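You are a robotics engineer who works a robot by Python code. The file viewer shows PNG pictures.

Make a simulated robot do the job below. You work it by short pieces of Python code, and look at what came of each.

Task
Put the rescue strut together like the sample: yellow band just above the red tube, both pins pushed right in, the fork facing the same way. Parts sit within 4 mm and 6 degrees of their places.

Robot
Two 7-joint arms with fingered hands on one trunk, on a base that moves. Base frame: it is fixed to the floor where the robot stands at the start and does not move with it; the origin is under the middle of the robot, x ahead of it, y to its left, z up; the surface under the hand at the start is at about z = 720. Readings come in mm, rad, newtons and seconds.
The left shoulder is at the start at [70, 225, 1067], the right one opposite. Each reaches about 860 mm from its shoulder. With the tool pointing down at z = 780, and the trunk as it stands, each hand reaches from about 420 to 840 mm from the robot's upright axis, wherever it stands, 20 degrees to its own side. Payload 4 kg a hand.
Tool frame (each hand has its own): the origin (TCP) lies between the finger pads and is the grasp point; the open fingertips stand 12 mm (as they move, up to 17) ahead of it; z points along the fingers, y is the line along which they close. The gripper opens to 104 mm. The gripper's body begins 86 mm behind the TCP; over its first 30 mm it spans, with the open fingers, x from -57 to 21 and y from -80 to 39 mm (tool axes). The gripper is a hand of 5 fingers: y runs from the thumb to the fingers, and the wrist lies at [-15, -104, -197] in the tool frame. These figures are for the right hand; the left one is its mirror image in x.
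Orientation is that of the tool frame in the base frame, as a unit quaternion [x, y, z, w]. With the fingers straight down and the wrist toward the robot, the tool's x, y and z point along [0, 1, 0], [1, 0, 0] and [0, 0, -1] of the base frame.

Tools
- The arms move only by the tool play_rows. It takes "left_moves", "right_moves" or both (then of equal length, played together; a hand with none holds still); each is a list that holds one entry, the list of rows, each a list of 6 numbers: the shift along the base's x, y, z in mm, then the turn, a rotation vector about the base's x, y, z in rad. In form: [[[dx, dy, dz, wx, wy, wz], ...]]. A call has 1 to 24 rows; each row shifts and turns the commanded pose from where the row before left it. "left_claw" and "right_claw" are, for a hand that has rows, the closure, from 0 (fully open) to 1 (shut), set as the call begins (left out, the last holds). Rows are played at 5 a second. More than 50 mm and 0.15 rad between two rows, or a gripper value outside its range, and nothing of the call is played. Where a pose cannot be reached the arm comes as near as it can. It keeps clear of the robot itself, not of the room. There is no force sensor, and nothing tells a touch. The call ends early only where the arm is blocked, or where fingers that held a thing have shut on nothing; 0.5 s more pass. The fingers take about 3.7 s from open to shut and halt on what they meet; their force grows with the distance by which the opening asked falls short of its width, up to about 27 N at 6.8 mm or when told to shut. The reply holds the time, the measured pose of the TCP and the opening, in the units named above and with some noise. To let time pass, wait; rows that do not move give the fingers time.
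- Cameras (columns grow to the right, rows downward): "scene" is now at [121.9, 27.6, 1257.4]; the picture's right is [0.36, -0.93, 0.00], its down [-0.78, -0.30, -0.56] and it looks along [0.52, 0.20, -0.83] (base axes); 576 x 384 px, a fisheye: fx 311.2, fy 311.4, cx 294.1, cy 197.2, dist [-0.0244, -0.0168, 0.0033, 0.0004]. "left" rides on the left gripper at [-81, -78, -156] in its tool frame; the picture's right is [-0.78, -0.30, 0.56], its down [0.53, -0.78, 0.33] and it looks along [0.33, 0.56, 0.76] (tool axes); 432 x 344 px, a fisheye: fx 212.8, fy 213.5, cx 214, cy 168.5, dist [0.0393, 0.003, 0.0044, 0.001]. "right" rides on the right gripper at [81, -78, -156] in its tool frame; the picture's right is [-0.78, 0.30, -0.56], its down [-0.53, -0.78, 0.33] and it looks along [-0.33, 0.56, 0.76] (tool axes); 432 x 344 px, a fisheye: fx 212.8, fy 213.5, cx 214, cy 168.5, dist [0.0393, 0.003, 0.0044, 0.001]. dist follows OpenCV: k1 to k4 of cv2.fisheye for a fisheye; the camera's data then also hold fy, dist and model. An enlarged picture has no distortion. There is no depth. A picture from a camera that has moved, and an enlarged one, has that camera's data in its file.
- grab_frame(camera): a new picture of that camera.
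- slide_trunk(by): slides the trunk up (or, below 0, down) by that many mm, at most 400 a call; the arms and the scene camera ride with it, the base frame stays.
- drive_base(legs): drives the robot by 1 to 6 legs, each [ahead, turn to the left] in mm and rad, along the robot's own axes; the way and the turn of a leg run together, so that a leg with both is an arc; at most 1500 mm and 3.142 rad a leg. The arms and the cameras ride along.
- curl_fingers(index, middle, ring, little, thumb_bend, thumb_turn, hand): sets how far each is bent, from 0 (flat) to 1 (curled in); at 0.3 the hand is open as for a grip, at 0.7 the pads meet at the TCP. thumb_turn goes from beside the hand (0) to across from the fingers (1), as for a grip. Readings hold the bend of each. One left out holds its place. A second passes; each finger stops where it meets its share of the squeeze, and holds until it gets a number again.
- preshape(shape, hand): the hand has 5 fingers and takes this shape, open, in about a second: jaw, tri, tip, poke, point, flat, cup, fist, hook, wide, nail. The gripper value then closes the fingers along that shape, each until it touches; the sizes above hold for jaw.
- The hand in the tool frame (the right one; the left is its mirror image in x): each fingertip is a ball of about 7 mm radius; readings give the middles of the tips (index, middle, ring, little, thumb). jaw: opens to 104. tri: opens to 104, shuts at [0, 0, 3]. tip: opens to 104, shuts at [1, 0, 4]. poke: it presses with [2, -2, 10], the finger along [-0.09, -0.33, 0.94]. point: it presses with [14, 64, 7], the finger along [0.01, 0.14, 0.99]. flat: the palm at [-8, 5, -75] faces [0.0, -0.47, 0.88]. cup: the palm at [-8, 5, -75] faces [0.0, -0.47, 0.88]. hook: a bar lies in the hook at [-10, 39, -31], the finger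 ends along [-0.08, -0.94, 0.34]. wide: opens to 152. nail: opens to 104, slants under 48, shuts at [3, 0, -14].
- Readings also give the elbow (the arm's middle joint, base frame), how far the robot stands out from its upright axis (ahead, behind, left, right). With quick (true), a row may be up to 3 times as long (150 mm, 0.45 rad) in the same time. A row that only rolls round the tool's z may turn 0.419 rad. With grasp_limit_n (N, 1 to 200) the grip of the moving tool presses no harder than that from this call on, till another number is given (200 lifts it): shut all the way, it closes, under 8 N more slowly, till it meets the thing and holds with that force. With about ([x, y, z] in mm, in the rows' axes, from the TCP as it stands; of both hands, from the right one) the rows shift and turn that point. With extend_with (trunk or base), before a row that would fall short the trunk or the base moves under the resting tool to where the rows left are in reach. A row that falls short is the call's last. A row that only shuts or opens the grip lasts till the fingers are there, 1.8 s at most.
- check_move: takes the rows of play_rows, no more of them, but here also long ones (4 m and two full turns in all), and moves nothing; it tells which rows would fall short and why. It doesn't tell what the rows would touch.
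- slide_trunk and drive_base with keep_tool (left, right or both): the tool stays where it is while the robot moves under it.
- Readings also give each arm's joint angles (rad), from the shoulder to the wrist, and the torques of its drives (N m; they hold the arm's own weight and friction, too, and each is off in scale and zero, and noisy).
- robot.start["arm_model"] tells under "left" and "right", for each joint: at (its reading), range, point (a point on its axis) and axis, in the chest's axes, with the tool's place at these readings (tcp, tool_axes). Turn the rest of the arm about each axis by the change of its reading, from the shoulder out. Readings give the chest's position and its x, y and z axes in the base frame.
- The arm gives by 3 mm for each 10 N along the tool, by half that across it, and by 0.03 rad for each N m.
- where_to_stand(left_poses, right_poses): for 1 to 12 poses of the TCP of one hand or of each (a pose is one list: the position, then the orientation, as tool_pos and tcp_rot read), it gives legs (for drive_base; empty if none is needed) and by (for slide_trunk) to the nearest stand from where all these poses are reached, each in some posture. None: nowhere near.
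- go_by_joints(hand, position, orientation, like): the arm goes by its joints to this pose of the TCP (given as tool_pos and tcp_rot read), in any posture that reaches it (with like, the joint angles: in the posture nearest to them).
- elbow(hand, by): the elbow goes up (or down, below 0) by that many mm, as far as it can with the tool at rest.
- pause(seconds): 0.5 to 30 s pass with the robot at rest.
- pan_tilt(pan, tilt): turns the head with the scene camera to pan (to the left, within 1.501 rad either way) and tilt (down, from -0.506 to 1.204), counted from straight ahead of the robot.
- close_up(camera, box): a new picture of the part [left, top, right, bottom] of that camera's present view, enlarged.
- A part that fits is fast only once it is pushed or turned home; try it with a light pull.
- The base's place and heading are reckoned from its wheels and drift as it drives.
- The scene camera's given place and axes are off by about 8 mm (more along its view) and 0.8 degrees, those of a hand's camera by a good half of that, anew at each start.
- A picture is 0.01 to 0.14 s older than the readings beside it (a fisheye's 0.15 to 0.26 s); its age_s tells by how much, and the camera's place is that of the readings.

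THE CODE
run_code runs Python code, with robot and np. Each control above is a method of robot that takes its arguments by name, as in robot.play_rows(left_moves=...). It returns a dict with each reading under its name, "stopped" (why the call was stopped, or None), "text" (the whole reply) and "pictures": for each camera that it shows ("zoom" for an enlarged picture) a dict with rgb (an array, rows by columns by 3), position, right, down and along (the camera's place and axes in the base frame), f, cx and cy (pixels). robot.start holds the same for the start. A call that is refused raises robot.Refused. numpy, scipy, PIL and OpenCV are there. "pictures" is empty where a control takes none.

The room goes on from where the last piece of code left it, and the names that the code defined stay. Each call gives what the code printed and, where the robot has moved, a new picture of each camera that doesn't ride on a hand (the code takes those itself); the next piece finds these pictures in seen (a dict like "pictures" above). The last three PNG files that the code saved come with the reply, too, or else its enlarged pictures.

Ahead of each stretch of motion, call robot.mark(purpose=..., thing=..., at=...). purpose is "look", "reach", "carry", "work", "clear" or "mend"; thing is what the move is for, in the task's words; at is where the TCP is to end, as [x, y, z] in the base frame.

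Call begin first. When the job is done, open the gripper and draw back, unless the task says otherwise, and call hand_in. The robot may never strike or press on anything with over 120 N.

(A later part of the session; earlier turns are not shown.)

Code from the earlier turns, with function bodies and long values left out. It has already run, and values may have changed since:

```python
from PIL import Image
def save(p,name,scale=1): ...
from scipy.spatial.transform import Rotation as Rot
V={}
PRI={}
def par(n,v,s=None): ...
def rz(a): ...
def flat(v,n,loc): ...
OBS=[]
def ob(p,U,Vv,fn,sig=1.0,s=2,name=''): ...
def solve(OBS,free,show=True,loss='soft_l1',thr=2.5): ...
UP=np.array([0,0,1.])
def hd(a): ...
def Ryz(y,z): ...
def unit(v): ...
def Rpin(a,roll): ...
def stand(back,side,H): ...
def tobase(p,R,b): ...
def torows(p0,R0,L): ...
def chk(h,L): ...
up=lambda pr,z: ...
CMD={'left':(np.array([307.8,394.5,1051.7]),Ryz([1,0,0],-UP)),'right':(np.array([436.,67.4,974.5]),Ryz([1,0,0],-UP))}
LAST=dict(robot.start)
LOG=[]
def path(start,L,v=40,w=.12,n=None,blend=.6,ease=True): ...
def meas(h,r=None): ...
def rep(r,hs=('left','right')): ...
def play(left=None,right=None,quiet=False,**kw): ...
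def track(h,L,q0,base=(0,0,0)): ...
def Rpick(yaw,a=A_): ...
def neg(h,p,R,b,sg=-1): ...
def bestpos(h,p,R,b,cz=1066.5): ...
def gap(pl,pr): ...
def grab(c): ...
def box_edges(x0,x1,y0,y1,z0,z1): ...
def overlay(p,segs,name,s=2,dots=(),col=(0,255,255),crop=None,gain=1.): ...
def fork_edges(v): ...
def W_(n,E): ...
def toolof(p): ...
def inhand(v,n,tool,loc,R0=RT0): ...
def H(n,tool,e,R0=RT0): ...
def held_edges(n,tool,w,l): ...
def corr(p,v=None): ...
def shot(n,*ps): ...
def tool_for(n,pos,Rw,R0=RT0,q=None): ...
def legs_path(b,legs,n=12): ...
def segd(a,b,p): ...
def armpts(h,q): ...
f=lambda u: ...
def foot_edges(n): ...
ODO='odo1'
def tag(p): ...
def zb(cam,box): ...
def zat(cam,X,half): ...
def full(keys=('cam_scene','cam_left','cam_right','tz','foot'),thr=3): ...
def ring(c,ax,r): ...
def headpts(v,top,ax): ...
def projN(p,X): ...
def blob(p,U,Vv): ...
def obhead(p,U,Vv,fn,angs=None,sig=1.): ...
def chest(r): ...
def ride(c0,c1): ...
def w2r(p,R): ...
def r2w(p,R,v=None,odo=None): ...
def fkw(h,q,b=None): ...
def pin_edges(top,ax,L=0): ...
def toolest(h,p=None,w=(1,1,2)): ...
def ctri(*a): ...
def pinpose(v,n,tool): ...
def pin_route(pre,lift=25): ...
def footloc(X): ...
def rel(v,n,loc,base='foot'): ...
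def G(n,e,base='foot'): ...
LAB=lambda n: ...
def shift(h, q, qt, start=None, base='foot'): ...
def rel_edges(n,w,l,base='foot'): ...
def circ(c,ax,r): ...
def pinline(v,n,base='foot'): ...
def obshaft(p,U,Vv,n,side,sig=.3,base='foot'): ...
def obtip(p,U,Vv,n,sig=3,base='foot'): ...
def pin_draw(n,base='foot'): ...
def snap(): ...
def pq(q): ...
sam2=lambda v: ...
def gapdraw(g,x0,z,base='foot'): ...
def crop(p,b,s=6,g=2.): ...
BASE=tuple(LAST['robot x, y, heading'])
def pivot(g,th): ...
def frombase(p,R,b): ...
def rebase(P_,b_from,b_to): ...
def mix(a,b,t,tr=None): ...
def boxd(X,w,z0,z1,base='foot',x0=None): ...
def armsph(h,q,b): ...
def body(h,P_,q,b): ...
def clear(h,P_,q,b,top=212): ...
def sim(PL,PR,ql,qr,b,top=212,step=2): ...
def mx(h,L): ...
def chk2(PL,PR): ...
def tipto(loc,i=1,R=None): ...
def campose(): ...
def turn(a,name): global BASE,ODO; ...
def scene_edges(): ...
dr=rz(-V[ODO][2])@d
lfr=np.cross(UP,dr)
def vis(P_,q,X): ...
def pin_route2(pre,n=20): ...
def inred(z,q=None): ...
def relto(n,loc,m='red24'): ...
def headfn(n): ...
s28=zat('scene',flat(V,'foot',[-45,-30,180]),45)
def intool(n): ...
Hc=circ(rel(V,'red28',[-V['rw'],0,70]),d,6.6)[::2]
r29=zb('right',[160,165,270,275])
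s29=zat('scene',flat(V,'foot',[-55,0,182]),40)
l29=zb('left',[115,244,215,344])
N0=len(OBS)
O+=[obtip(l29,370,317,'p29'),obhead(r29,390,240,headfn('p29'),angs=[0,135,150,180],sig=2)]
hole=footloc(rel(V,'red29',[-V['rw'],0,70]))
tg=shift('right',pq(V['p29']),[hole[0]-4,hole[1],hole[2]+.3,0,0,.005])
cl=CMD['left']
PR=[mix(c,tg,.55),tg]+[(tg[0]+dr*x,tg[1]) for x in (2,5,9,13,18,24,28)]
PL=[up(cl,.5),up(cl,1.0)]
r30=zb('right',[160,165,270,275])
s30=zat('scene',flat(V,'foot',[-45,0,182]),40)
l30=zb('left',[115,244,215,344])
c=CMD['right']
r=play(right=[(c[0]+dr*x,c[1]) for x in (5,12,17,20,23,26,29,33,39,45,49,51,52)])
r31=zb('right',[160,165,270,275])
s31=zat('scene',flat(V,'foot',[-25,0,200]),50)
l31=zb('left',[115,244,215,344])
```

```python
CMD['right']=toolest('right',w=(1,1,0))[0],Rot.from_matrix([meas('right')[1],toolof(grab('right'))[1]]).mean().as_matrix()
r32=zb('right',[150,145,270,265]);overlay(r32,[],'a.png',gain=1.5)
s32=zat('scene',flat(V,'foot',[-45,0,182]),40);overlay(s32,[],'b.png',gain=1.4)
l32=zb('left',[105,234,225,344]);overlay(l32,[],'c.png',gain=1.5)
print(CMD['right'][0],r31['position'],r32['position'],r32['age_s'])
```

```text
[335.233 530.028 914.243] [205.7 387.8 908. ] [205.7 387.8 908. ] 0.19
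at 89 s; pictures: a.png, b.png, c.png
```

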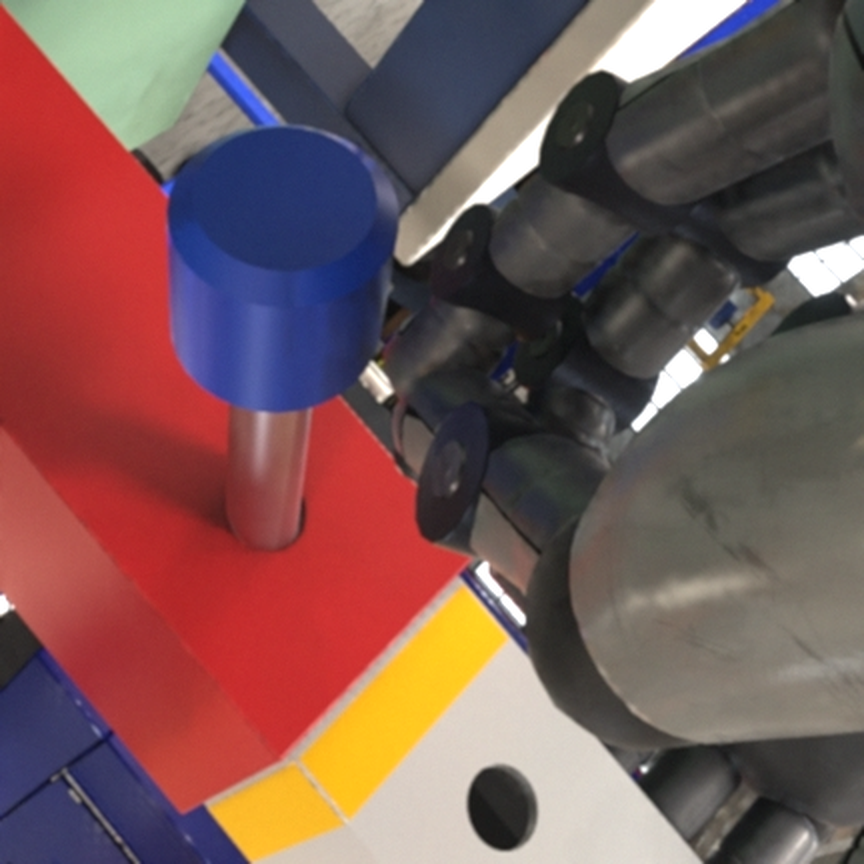

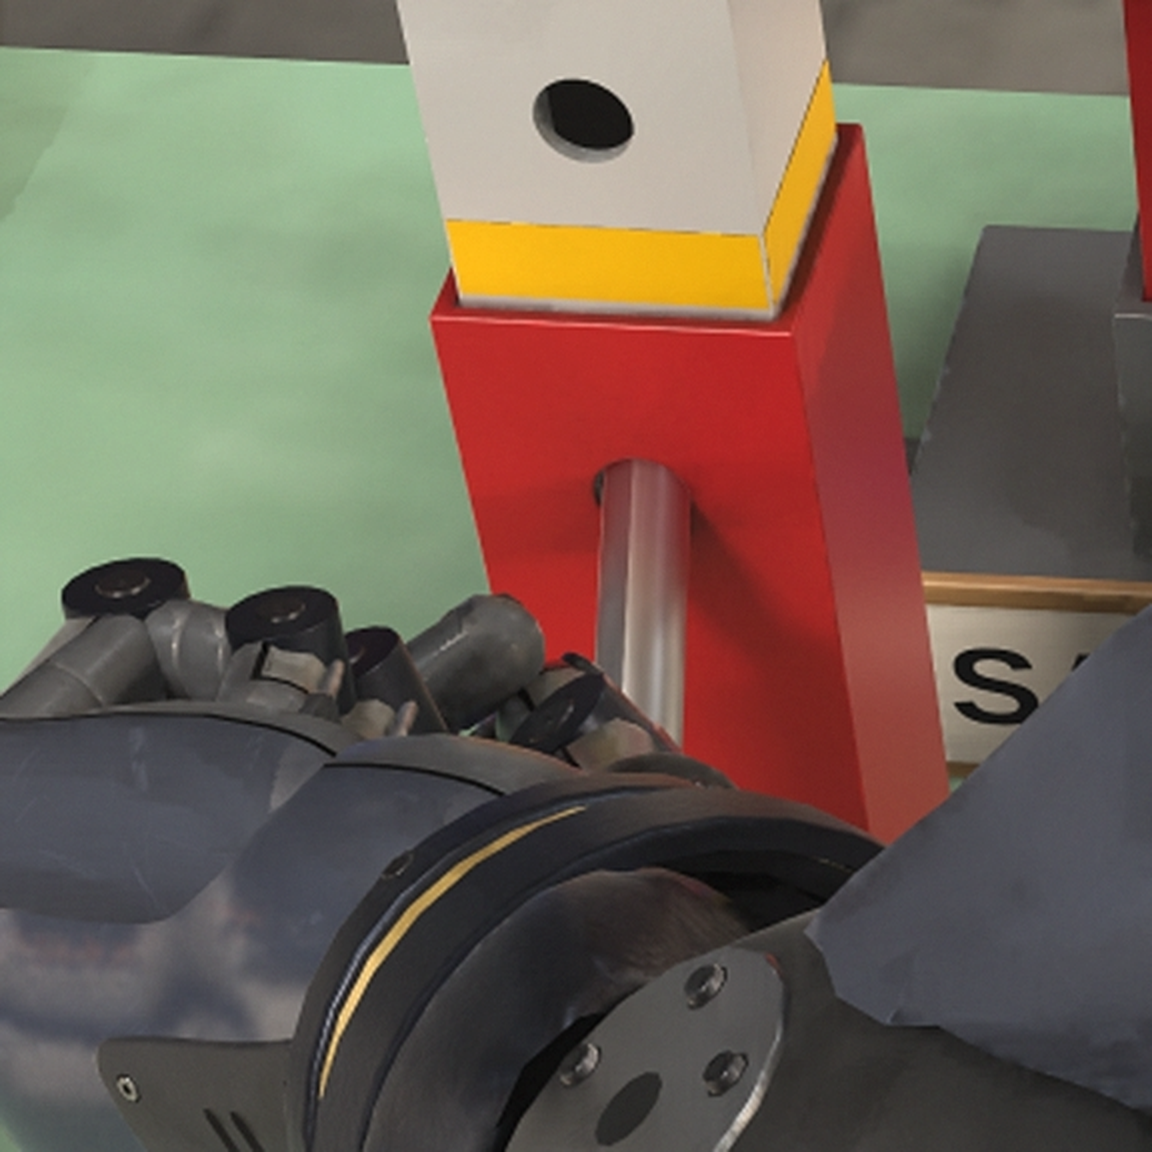

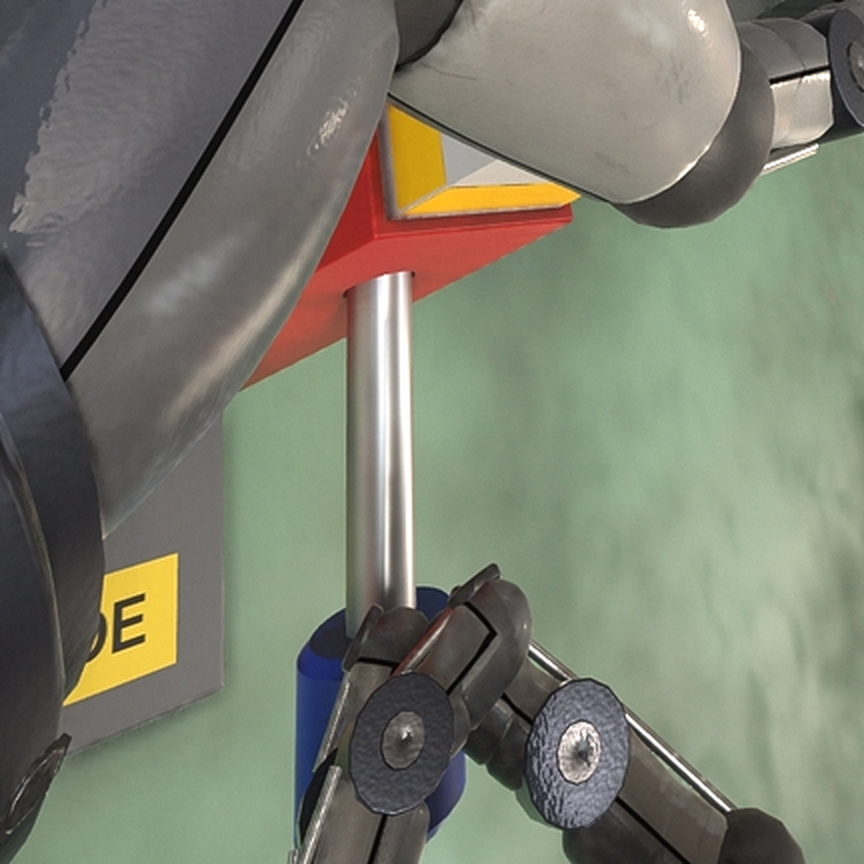

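```python
N0=len(OBS)
for uv,e in [((470,562),'-rw,rw,rl'),((281,759),'-rw,-rw,rl'),((186,812),'rw,-rw,rl')]: ob(r32,*uv,G('red29',e),1.5,name=e)
ob(l32,571,221,G('red29','-rw,-rw,rl'));ob(l32,178,553,LAB('lab_FR'));ob(l32,177,663,LAB('lab_NR'))
solve(OBS[N0:],[l32['shot'],r32['shot']])
par('p32',[-5,2,186,.1,.3],[20,20,20,.3,.3]);PRI['plen']=(104.5,.3)
O=[obshaft(s32,*uv,'p32',sd) for uv,sd in [((604,480),-1),((595,660),-1),((691,500),1),((684,745),1)]]
O+=[obshaft(l32,*uv,'p32',sd) for uv,sd in [((347,295),-1),((346,630),-1),((412,278),1),((416,600),1)]]
O+=[obshaft(r32,*uv,'p32',sd) for uv,sd in [((229,405),1),((225,510),1),((313,406),-1),((302,510),-1)]]
O+=[obhead(r32,280,240,headfn('p32'),angs=[30,60,90,120,150,180,210,240],sig=1.5)]
O[-1]=obhead(r32,280,240,headfn('p32'),angs=[30,60,90,120,150],sig=1.5)
O+=[dict(p=r32,uv=np.array([(283+.5)/2-.5,(201+.5)/2-.5]),fn=lambda v:headfn('p32')(v)[0],sig=1,name='end')]
s=solve(O,['p32']);intool('p32')
top,ax=headfn('p32')(V);print(footloc(top),footloc(top+ax*14))
overlay(r32,pin_draw('p32'),'a.png',gain=1.5);overlay(l32,pin_draw('p32'),'b.png',gain=1.5)
print(footloc(r2w(*CMD['right'])[0]),rz(-V['foot'][2])@CMD['right'][1])
```

```text
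rms 1.7595290477137202
sh43 [ 2.063 -0.372 -0.19  -0.001  0.     0.   ] +- [0.598 0.427 0.592 0.001 0.002 0.002]
sh42 [ 0.837 -1.403 -0.398  0.002  0.001 -0.   ] +- [0.467 0.609 0.669 0.002 0.002 0.002]
 big 0 -rw,rw,rl right [ 4.9 -4.8]
rms 0.6128630507297743
p32 [ -2.74    2.473 188.682   0.156   0.31 ] +- [0.509 0.214 0.384 0.004 0.005]
in tool (u,y,along) [ 23.619  10.102 -37.209] [ 0.096 -0.114  0.989]
0 along 33.1 radial [-16.595   3.184   1.983] 17.0
1 along 41.8 radial [-32.826   0.782   3.284] 33.0
4 along 38.3 radial [-24.383 -11.614   1.028] 27.0
[-101.055  -12.959  156.782] [-87.884 -10.891 161.056]
[-76.603  -3.051 193.503] [[-0.163 -0.121  0.979]
 [-0.451  0.892  0.036]
 [-0.878 -0.436 -0.2  ]]
at 89 s; pictures: a.png, b.png
```

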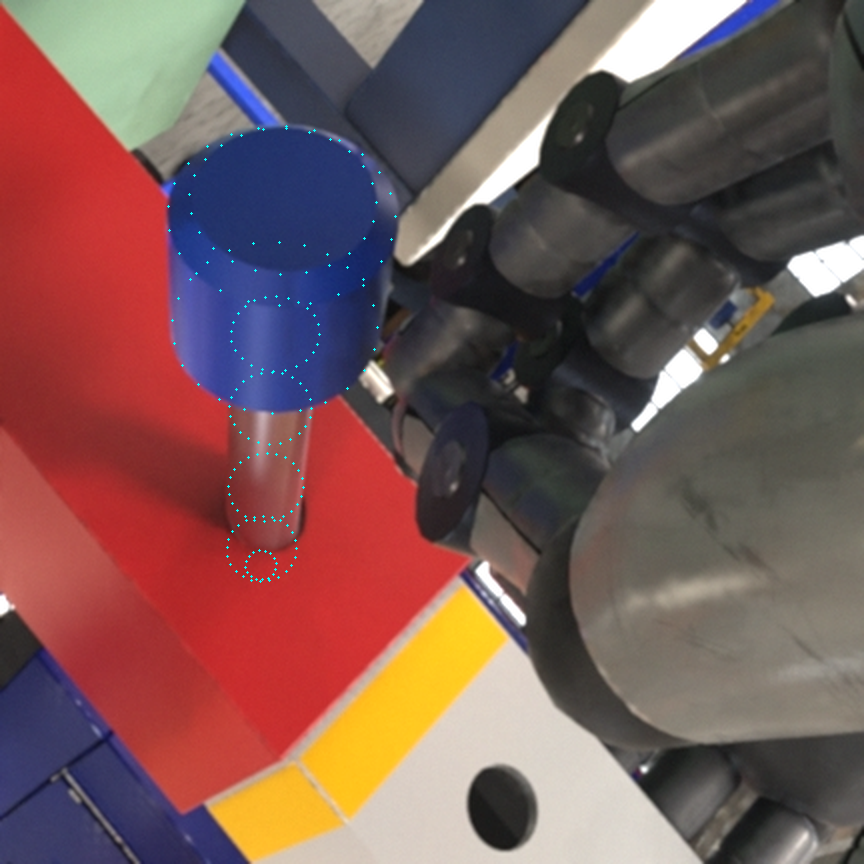

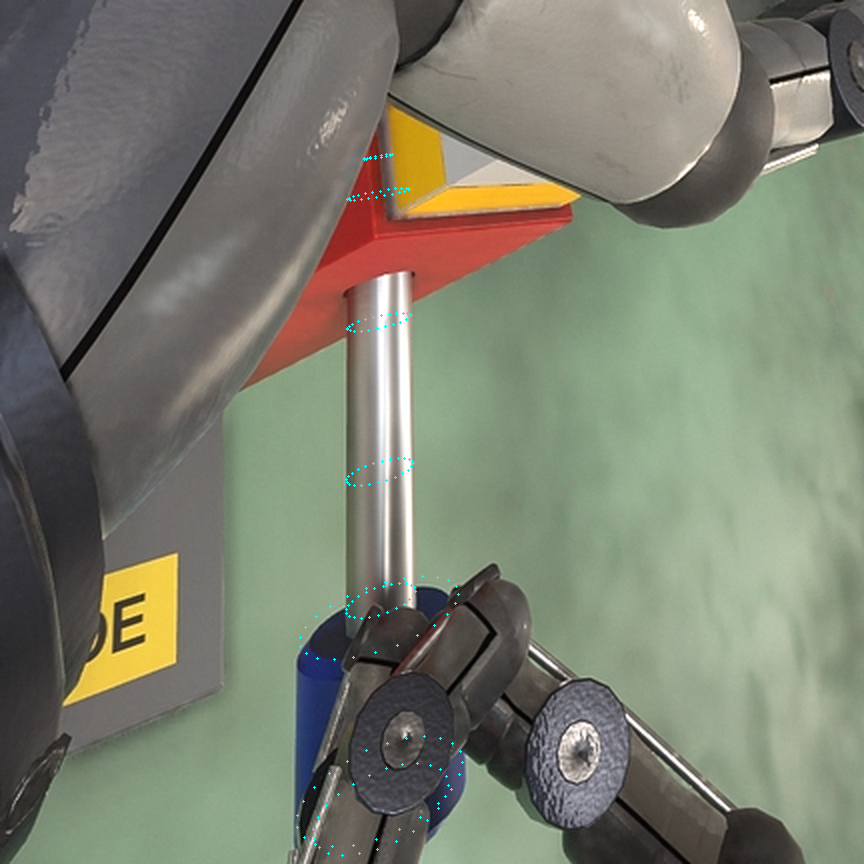

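```python
def grip_for(n,Rref,depth=12.):
    top,ax=headfn(n)(V);top,M=w2r(top,np.eye(3));ax=M@ax
    y=Rref[:,1]-ax*(Rref[:,1]@ax);y=unit(y);u=np.cross(y,ax)
    aa=np.radians(30);R=Ryz(y,ax*np.cos(aa)+u*np.sin(aa))
    return top+ax*depth+y*1.0-u*2.0,R
gq=grip_for('p32',Rot.from_rotvec(dr*np.radians(5)).as_matrix()@CMD['right'][1])
c=CMD['right'];print(gq[0]-c[0],Rot.from_matrix(gq[1]@c[1].T).as_rotvec())
ax_r=rz(-V[ODO][2])@pinline(V,'p32')[1]
lev=shift('right',pq(V['p32']),[hole[0]+23,hole[1],hole[2],0,0,0],start=gq)
PP=[(c[0]+UP*7,c[1]),(gq[0]+UP*22-dr*2,gq[1]),gq,lev,(lev[0]+dr*52,lev[1])]
print(chk('right',PP));print([x[0].round(2) for x in track('right',PP,LAST['right_joint angles'],BASE)])
robot.mark(purpose='mend',thing='second pin',at=gq[0].tolist())
r=play(right=[up(c,2),up(c,4),up(c,5),up(c,6),(c[0]+UP*6-dr*3,c[1]),(c[0]+UP*5-dr*8-lfr*2,c[1]),(c[0]+UP*2-dr*12-lfr*4,c[1])],right_claw=.52);print(r['right_fingertips'])
r33=zb('right',[150,145,270,265]);overlay(r33,pin_draw('p32'),'a.png',gain=1.5)
s33=zat('scene',flat(V,'foot',[-45,0,182]),40);overlay(s33,pin_draw('p32'),'b.png',gain=1.4)
l33=zb('left',[105,234,225,344]);overlay(l33,pin_draw('p32'),'c.png',gain=1.5)
```

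```text
[-12.121  -9.44  -31.604] [ 0.116  0.008 -0.08 ]
every row is in reach
right fingertips at the last pose, as now bent (base frame): [[366.0, 547.0, 892.0], [373.0, 551.0, 908.0], [330.0, 545.0, 953.0], [330.0, 548.0, 965.0], [371.0, 536.0, 904.0]]
[array([ 1.98,  0.13, -2.11,  2.04, -2.71,  1.11, -2.92]), array([ 1.9 ,  0.09, -2.12,  2.08, -2.83,  1.3 , -2.76]), array([ 1.98, -0.01, -2.26,  2.06, -2.83,  1.26, -2.57]), array([ 2.08,  0.01, -2.09,  1.94, -2.33,  1.06, -2.71]), array([ 2.05,  0.05, -2.14,  1.81, -2.33,  0.94, -2.82])]
right t 91.2 pos [324.5 523.7 915.5] err [ 0.1  0.2 -0.7] [-0.001  0.    -0.   ] open 48.2 q [ 1.98  0.12 -2.1   2.09 -2.72  1.16 -2.9 ]
[[8.5, 31.9, 4.2], [-9.1, 31.9, 4.2], [-24.3, -8.0, -55.9], [-35.7, -8.1, -61.7], [0.4, -33.3, 2.7]]
at 91 s; pictures: scene, a.png, b.png, c.png
```

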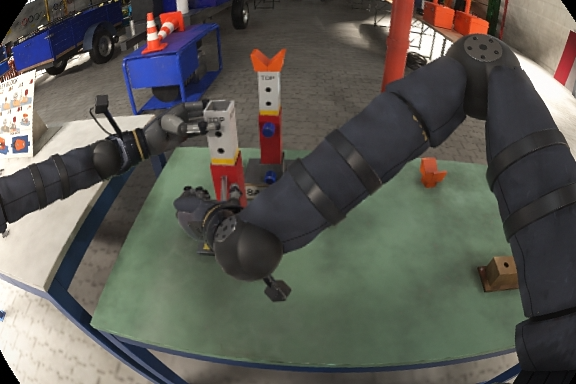

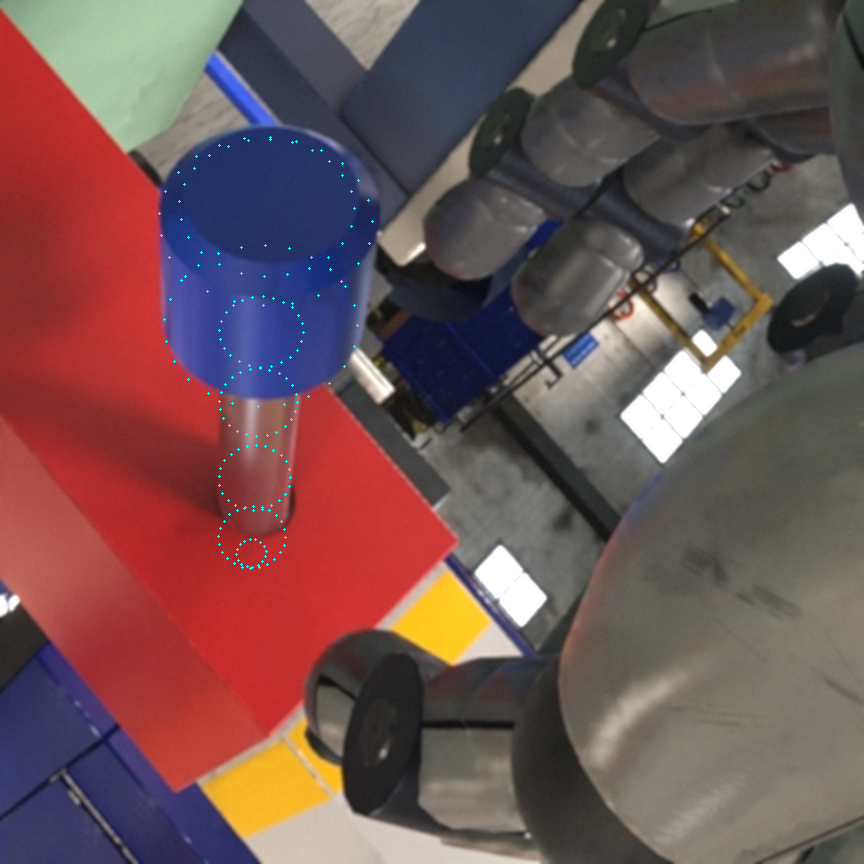

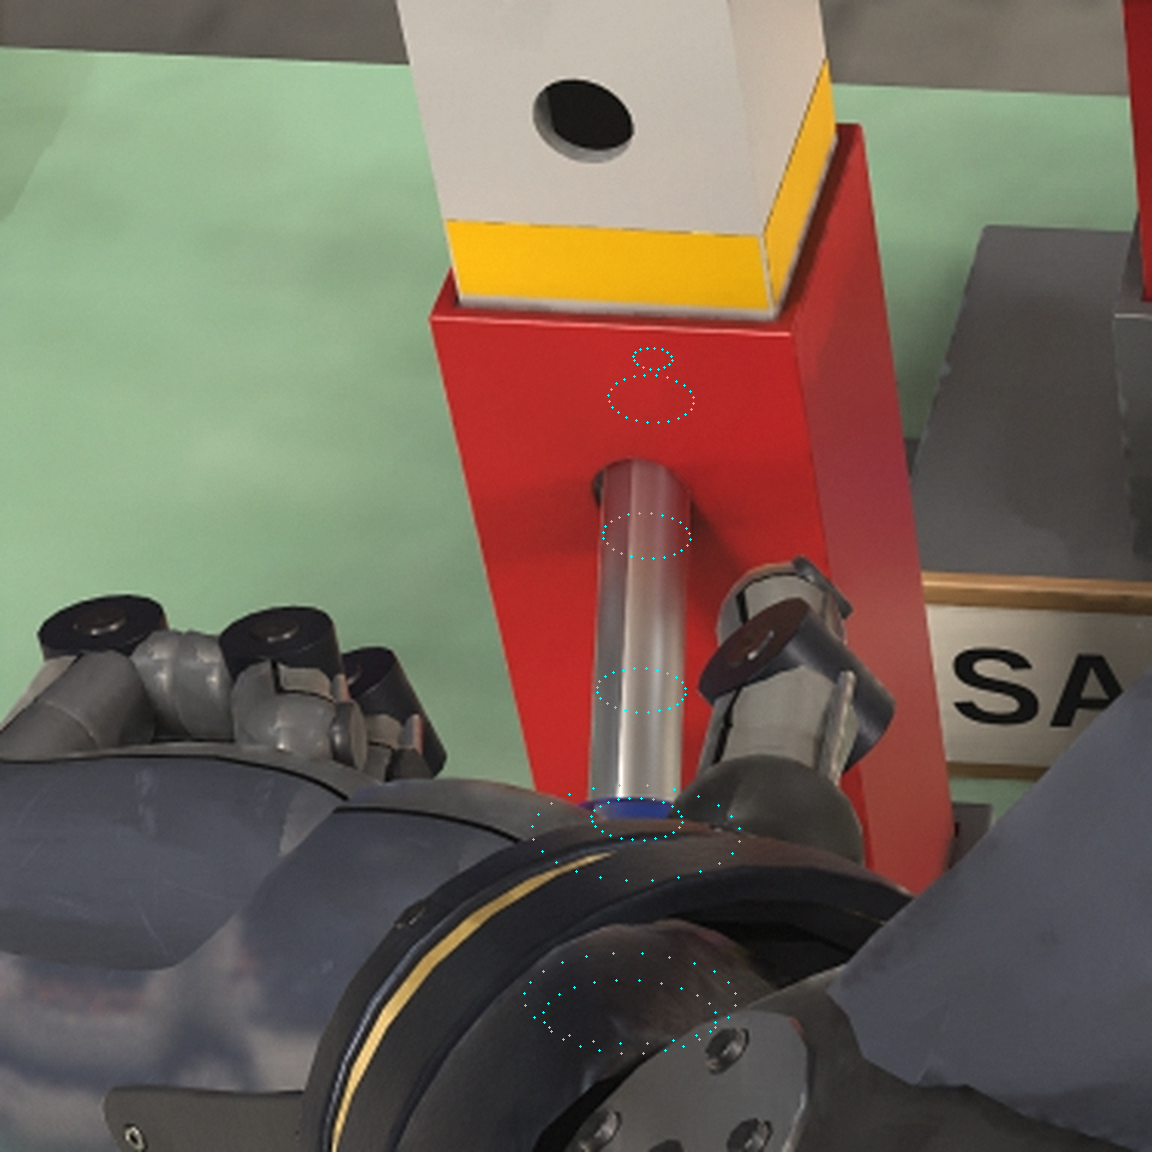

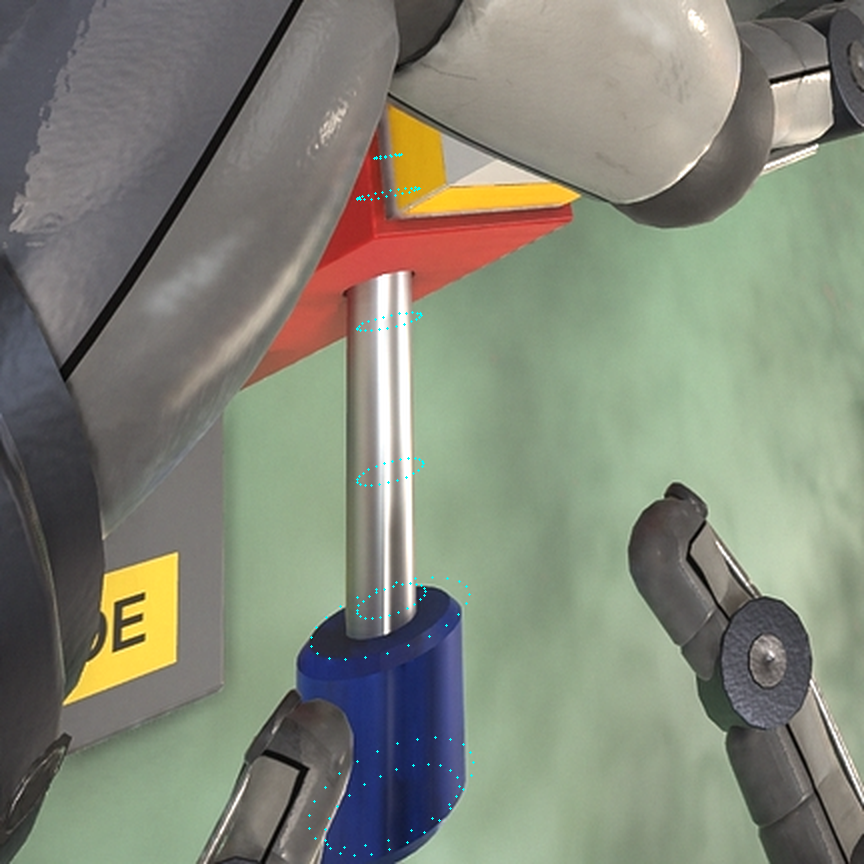

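```python
import inspect
pl_=zb('left',[100,200,240,340]);save(pl_,'a.png') if False else None
overlay(pl_,pin_draw('p32'),'a.png',gain=1.2)
pr_=zat('right',flat(V,'foot',[-80,-10,165]),70)
overlay(pr_,pin_draw('p32'),'b.png',gain=1.2)
print(LAST['right_fingertips'],LAST['right_opening'])
print({k:v for k,v in LAST.items() if 'right' in k})
```

```text
[[8.5, 31.9, 4.2], [-9.1, 31.9, 4.2], [-24.3, -8.0, -55.9], [-35.7, -8.1, -61.7], [0.4, -33.3, 2.7]] 48.2
{'right_tool_pos': [324.5, 523.7, 915.5], 'right_tcp_rot': [-0.271, 0.726, -0.066, 0.629], 'right_opening': 48.2, 'right_shape': 'tri', 'right_bend': [0.51, 0.51, 0.95, 0.96, 0.52, 1.0], 'right_fingertips': [[8.5, 31.9, 4.2], [-9.1, 31.9, 4.2], [-24.3, -8.0, -55.9], [-35.7, -8.1, -61.7], [0.4, -33.3, 2.7]], 'right_joint angles': [1.979, 0.117, -2.105, 2.086, -2.716, 1.162, -2.897], 'right_joint torques': [12.94, 2.03, 5.23, -0.56, -0.81, 0.59, 0.21], 'right_elbow': [314.9, 181.8, 1187.5], "right joints allow a turn about the tool's z of": [0.175, -0.349], 'stopped in row 3 (right hand)': 'the held thing left the tool; the commanded pose is now the measured one'}
at 91 s; pictures: a.png, b.png
```

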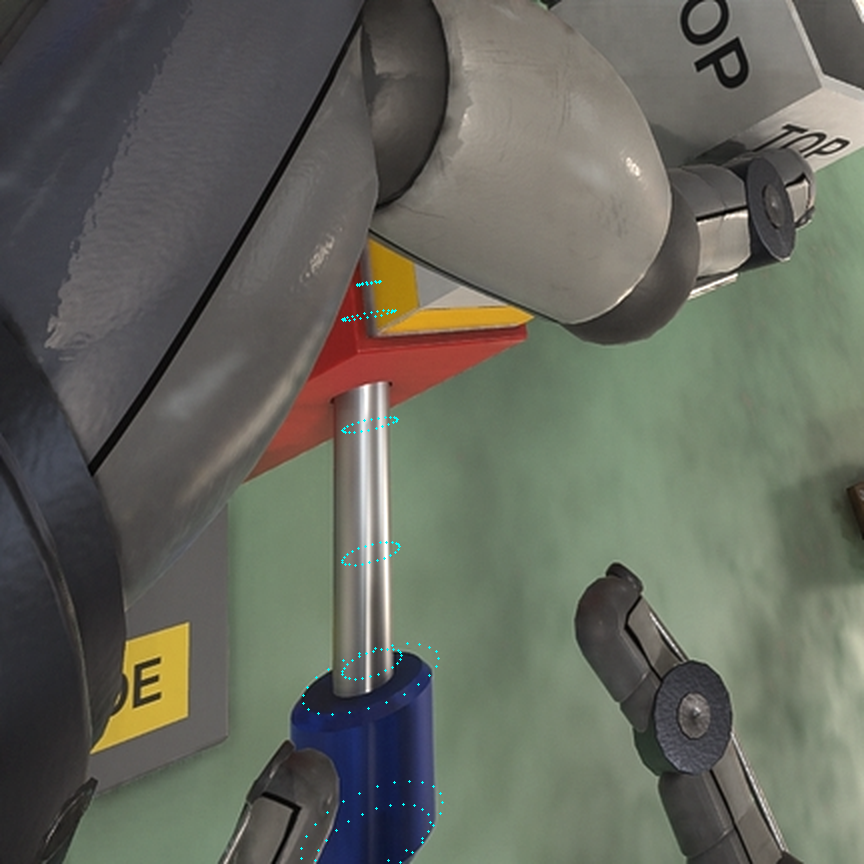

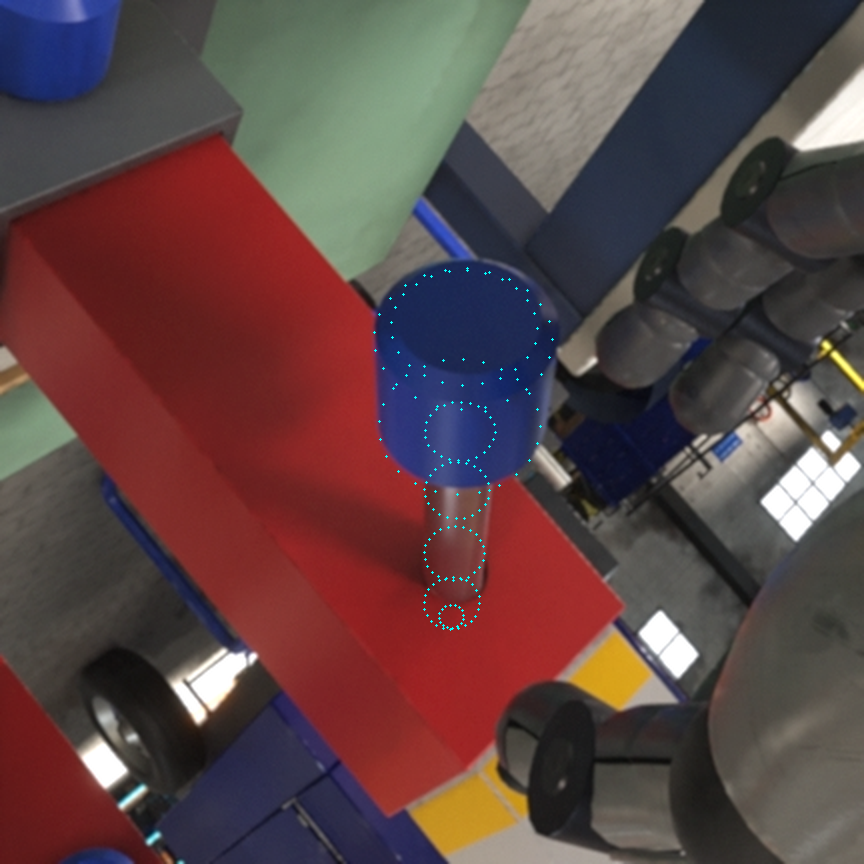

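```python
def tips_in_pin(pose,n='p32',tips=None):
    top,ax=headfn(n)(V);p,R=r2w(*pose)
    y=unit(np.cross(UP,ax));z=np.cross(ax,y);M=np.c_[ax,y,z]
    T=np.array(tips if tips is not None else LAST['right_fingertips'])
    return ((T@R.T+p-top)@M).round(1)
print(tips_in_pin(gq))
for r in LOG[-22:]:
    print(r['time'],r['right_opening'],r['right_fingertips'][0],r['right_fingertips'][1],r['right_fingertips'][4],r['right_bend'])
print(tips_in_pin(gq,tips=[[8,20,5],[-9.5,20,5],[0,-21,3.5]]))
```

```text
[[ 11.4  28.2 -18.4]
 [ 20.2  33.6  -4.2]
 [-24.3  11.2  50.2]
 [-23.6  15.5  62.2]
 [ 14.1 -30.2  11.5]]
48.5 17.1 [1.3, 14.3, 4.3] [-11.1, 12.0, 2.9] [-4.1, -21.7, 2.9] [0.65, 0.67, 1.0, 1.0, 0.59, 1.0]
49.5 16.6 [1.3, 14.3, 4.3] [-11.1, 12.0, 2.9] [-6.3, -22.2, 3.1] [0.65, 0.67, 1.0, 1.0, 0.62, 1.0]
51.6 39.2 [8.5, 26.6, 4.0] [-8.7, 26.4, 4.8] [0.4, -27.5, 3.0] [0.55, 0.55, 0.95, 0.96, 0.55, 1.0]
53.7 39.6 [8.5, 26.6, 4.0] [-8.8, 26.6, 4.0] [0.4, -27.5, 3.0] [0.55, 0.55, 0.95, 0.96, 0.55, 1.0]
58.9 39.5 [8.5, 26.6, 4.0] [-9.2, 26.6, 4.2] [0.4, -27.5, 3.0] [0.54, 0.55, 0.95, 0.96, 0.55, 1.0]
60.9 39.5 [8.5, 26.6, 4.0] [-9.2, 26.6, 4.2] [0.4, -27.5, 3.0] [0.54, 0.55, 0.95, 0.96, 0.55, 1.0]
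61.5 39.5 [8.5, 26.6, 4.0] [-9.2, 26.6, 4.2] [0.4, -27.5, 3.0] [0.54, 0.55, 0.95, 0.96, 0.55, 1.0]
61.5 39.5 [8.5, 26.6, 4.0] [-9.2, 26.6, 4.2] [0.4, -27.5, 3.0] [0.54, 0.55, 0.95, 0.96, 0.55, 1.0]
63.4 46.7 [7.4, 30.4, 4.1] [-8.9, 30.9, 3.8] [-0.4, -32.2, 3.4] [0.52, 0.52, 0.95, 0.96, 0.52, 1.0]
65.7 18.4 [8.5, 16.6, 3.8] [-9.4, 16.2, 4.0] [-0.7, -18.2, 2.5] [0.62, 0.64, 1.0, 1.0, 0.62, 1.0]
71.7 16.4 [8.1, 17.2, 4.3] [-7.9, 14.5, 3.9] [0.6, -18.3, 2.8] [0.62, 0.64, 1.0, 1.0, 0.62, 1.0]
73.8 16.7 [8.1, 17.2, 4.3] [-8.2, 15.7, 3.4] [0.3, -18.2, 3.5] [0.62, 0.65, 1.0, 1.0, 0.62, 1.0]
74.4 16.7 [8.1, 17.2, 4.3] [-8.2, 15.7, 3.4] [0.3, -18.2, 3.5] [0.62, 0.65, 1.0, 1.0, 0.62, 1.0]
74.4 16.7 [8.1, 17.2, 4.3] [-8.2, 15.7, 3.4] [0.3, -18.2, 3.5] [0.62, 0.65, 1.0, 1.0, 0.62, 1.0]
79.1 15.8 [10.3, 17.9, 4.4] [-8.9, 14.6, 3.2] [0.3, -18.2, 3.5] [0.62, 0.65, 1.0, 1.0, 0.62, 1.0]
80.2 15.0 [13.4, 15.9, 4.1] [-8.2, 13.1, 2.9] [1.7, -18.1, 2.9] [0.62, 0.66, 1.0, 1.0, 0.62, 1.0]
81.7 13.9 [11.3, 21.7, 5.4] [-10.1, 1.9, -3.6] [4.5, -14.4, 2.0] [0.57, 0.74, 1.0, 1.0, 0.64, 0.99]
83.9 12.6 [12.3, 22.8, 4.4] [-9.8, 4.9, 0.2] [2.6, -11.2, 2.0] [0.56, 0.72, 1.0, 1.0, 0.65, 1.0]
86.1 12.0 [12.3, 22.8, 4.4] [-9.9, 4.4, 1.6] [1.3, -11.0, 1.8] [0.56, 0.71, 1.0, 1.0, 0.65, 1.0]
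88.4 12.5 [12.3, 22.8, 4.4] [-8.7, 5.4, 0.2] [1.3, -11.0, 1.8] [0.56, 0.71, 1.0, 1.0, 0.65, 1.0]
89.3 1.5 [9.8, 9.5, 3.8] [-8.5, 6.1, 3.1] [1.4, -5.9, 3.1] [0.68, 0.71, 0.96, 0.96, 0.7, 1.0]
91.2 48.2 [8.5, 31.9, 4.2] [-9.1, 31.9, 4.2] [0.4, -33.3, 2.7] [0.51, 0.51, 0.95, 0.96, 0.52, 1.0]
[[ 12.3  17.1 -14.3]
 [ 21.1  22.4  -0.1]
 [ 15.  -18.7   7.2]]
at 91 s; pictures: none, as the robot has not moved
```

```python
gq2=(gq[0]-dr*1.5+lfr*0.7,gq[1])
robot.mark(purpose='mend',thing='upper pin',at=[float(x) for x in gq2[0]])
P=path(CMD['right'],[(gq2[0]+UP*20-dr*1,gq2[1]),gq2],v=10,n=5)
print(mx('right',P))
r=play(right=P)
l34=zb('left',[100,204,240,344]);overlay(l34,pin_draw('p32'),'a.png',gain=1.2)
r34=zat('right',flat(V,'foot',[-85,-10,162]),60);overlay(r34,pin_draw('p32'),'b.png',gain=1.3)
```

```text
(np.float64(10.0), np.float64(0.066))
right t 92.7 pos [321.2 520.4 882.5] err [-0.3 -0.5 -0.1] [ 0.004 -0.001  0.003] open 48.2 q [ 1.91  0.03 -2.2   2.07 -2.87  1.31 -2.66]
at 93 s; pictures: scene, a.png, b.png
```

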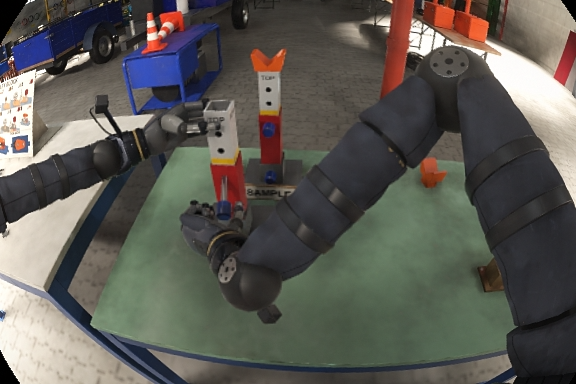

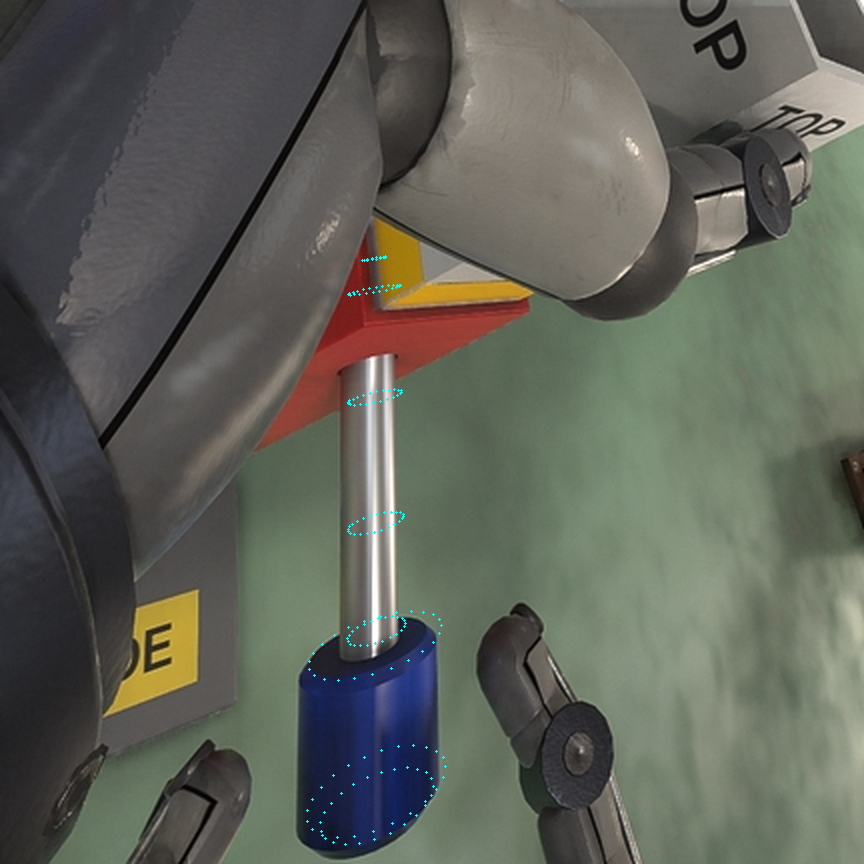

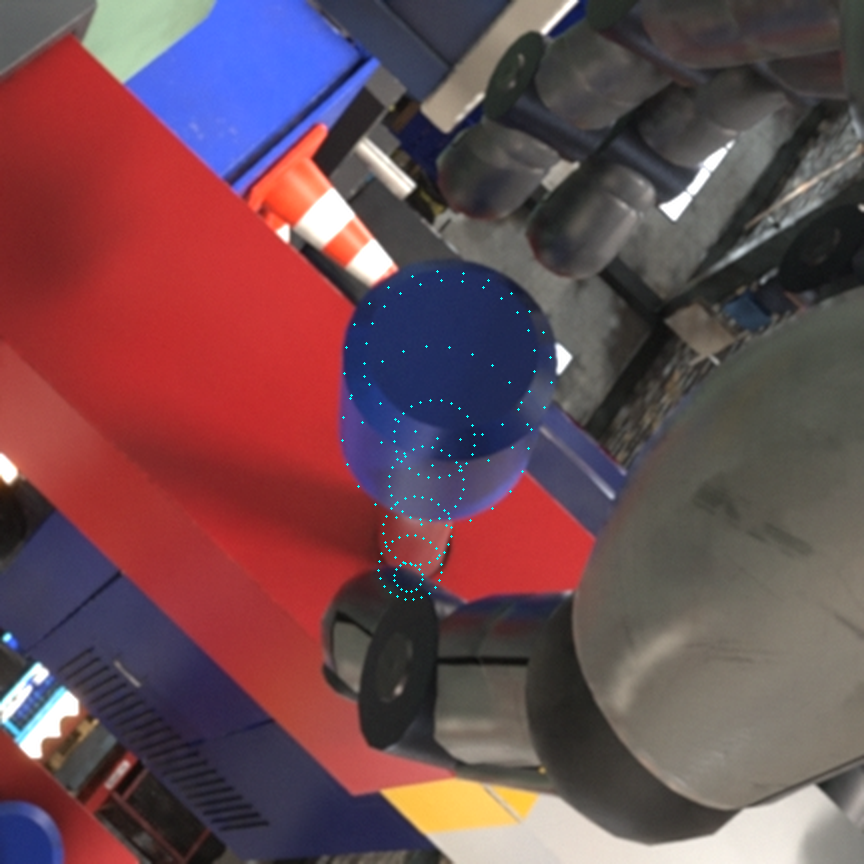

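```python
r=play(right=[CMD['right']]*3,right_claw=.80)
print(r['right_fingertips'],r['right_bend'])
print(tips_in_pin(CMD['right']))
l35=zb('left',[100,204,240,344]);overlay(l35,pin_draw('p32'),'a.png',gain=1.2)
r35=zat('right',flat(V,'foot',[-85,-10,162]),60);overlay(r35,pin_draw('p32'),'b.png',gain=1.3)
```

```text
right t 95.0 pos [321.  520.9 882.3] err [-0.5 -0.  -0.3] [ 0.004 -0.003  0.001] open 23.2 q [ 1.91  0.03 -2.2   2.07 -2.87  1.31 -2.66]
[[8.9, 19.5, 4.2], [-8.6, 17.0, 3.0], [-25.0, -5.2, -65.6], [-36.6, -5.8, -70.1], [-0.3, -17.7, 2.4]] [0.61, 0.63, 1.0, 1.0, 0.61, 1.0]
[[  9.9  17.4 -14. ]
 [ 17.6  20.6   1.6]
 [-33.6  16.6  54.8]
 [-31.7  20.4  66.5]
 [ 12.9 -14.4   7.2]]
at 95 s; pictures: scene, a.png, b.png
```

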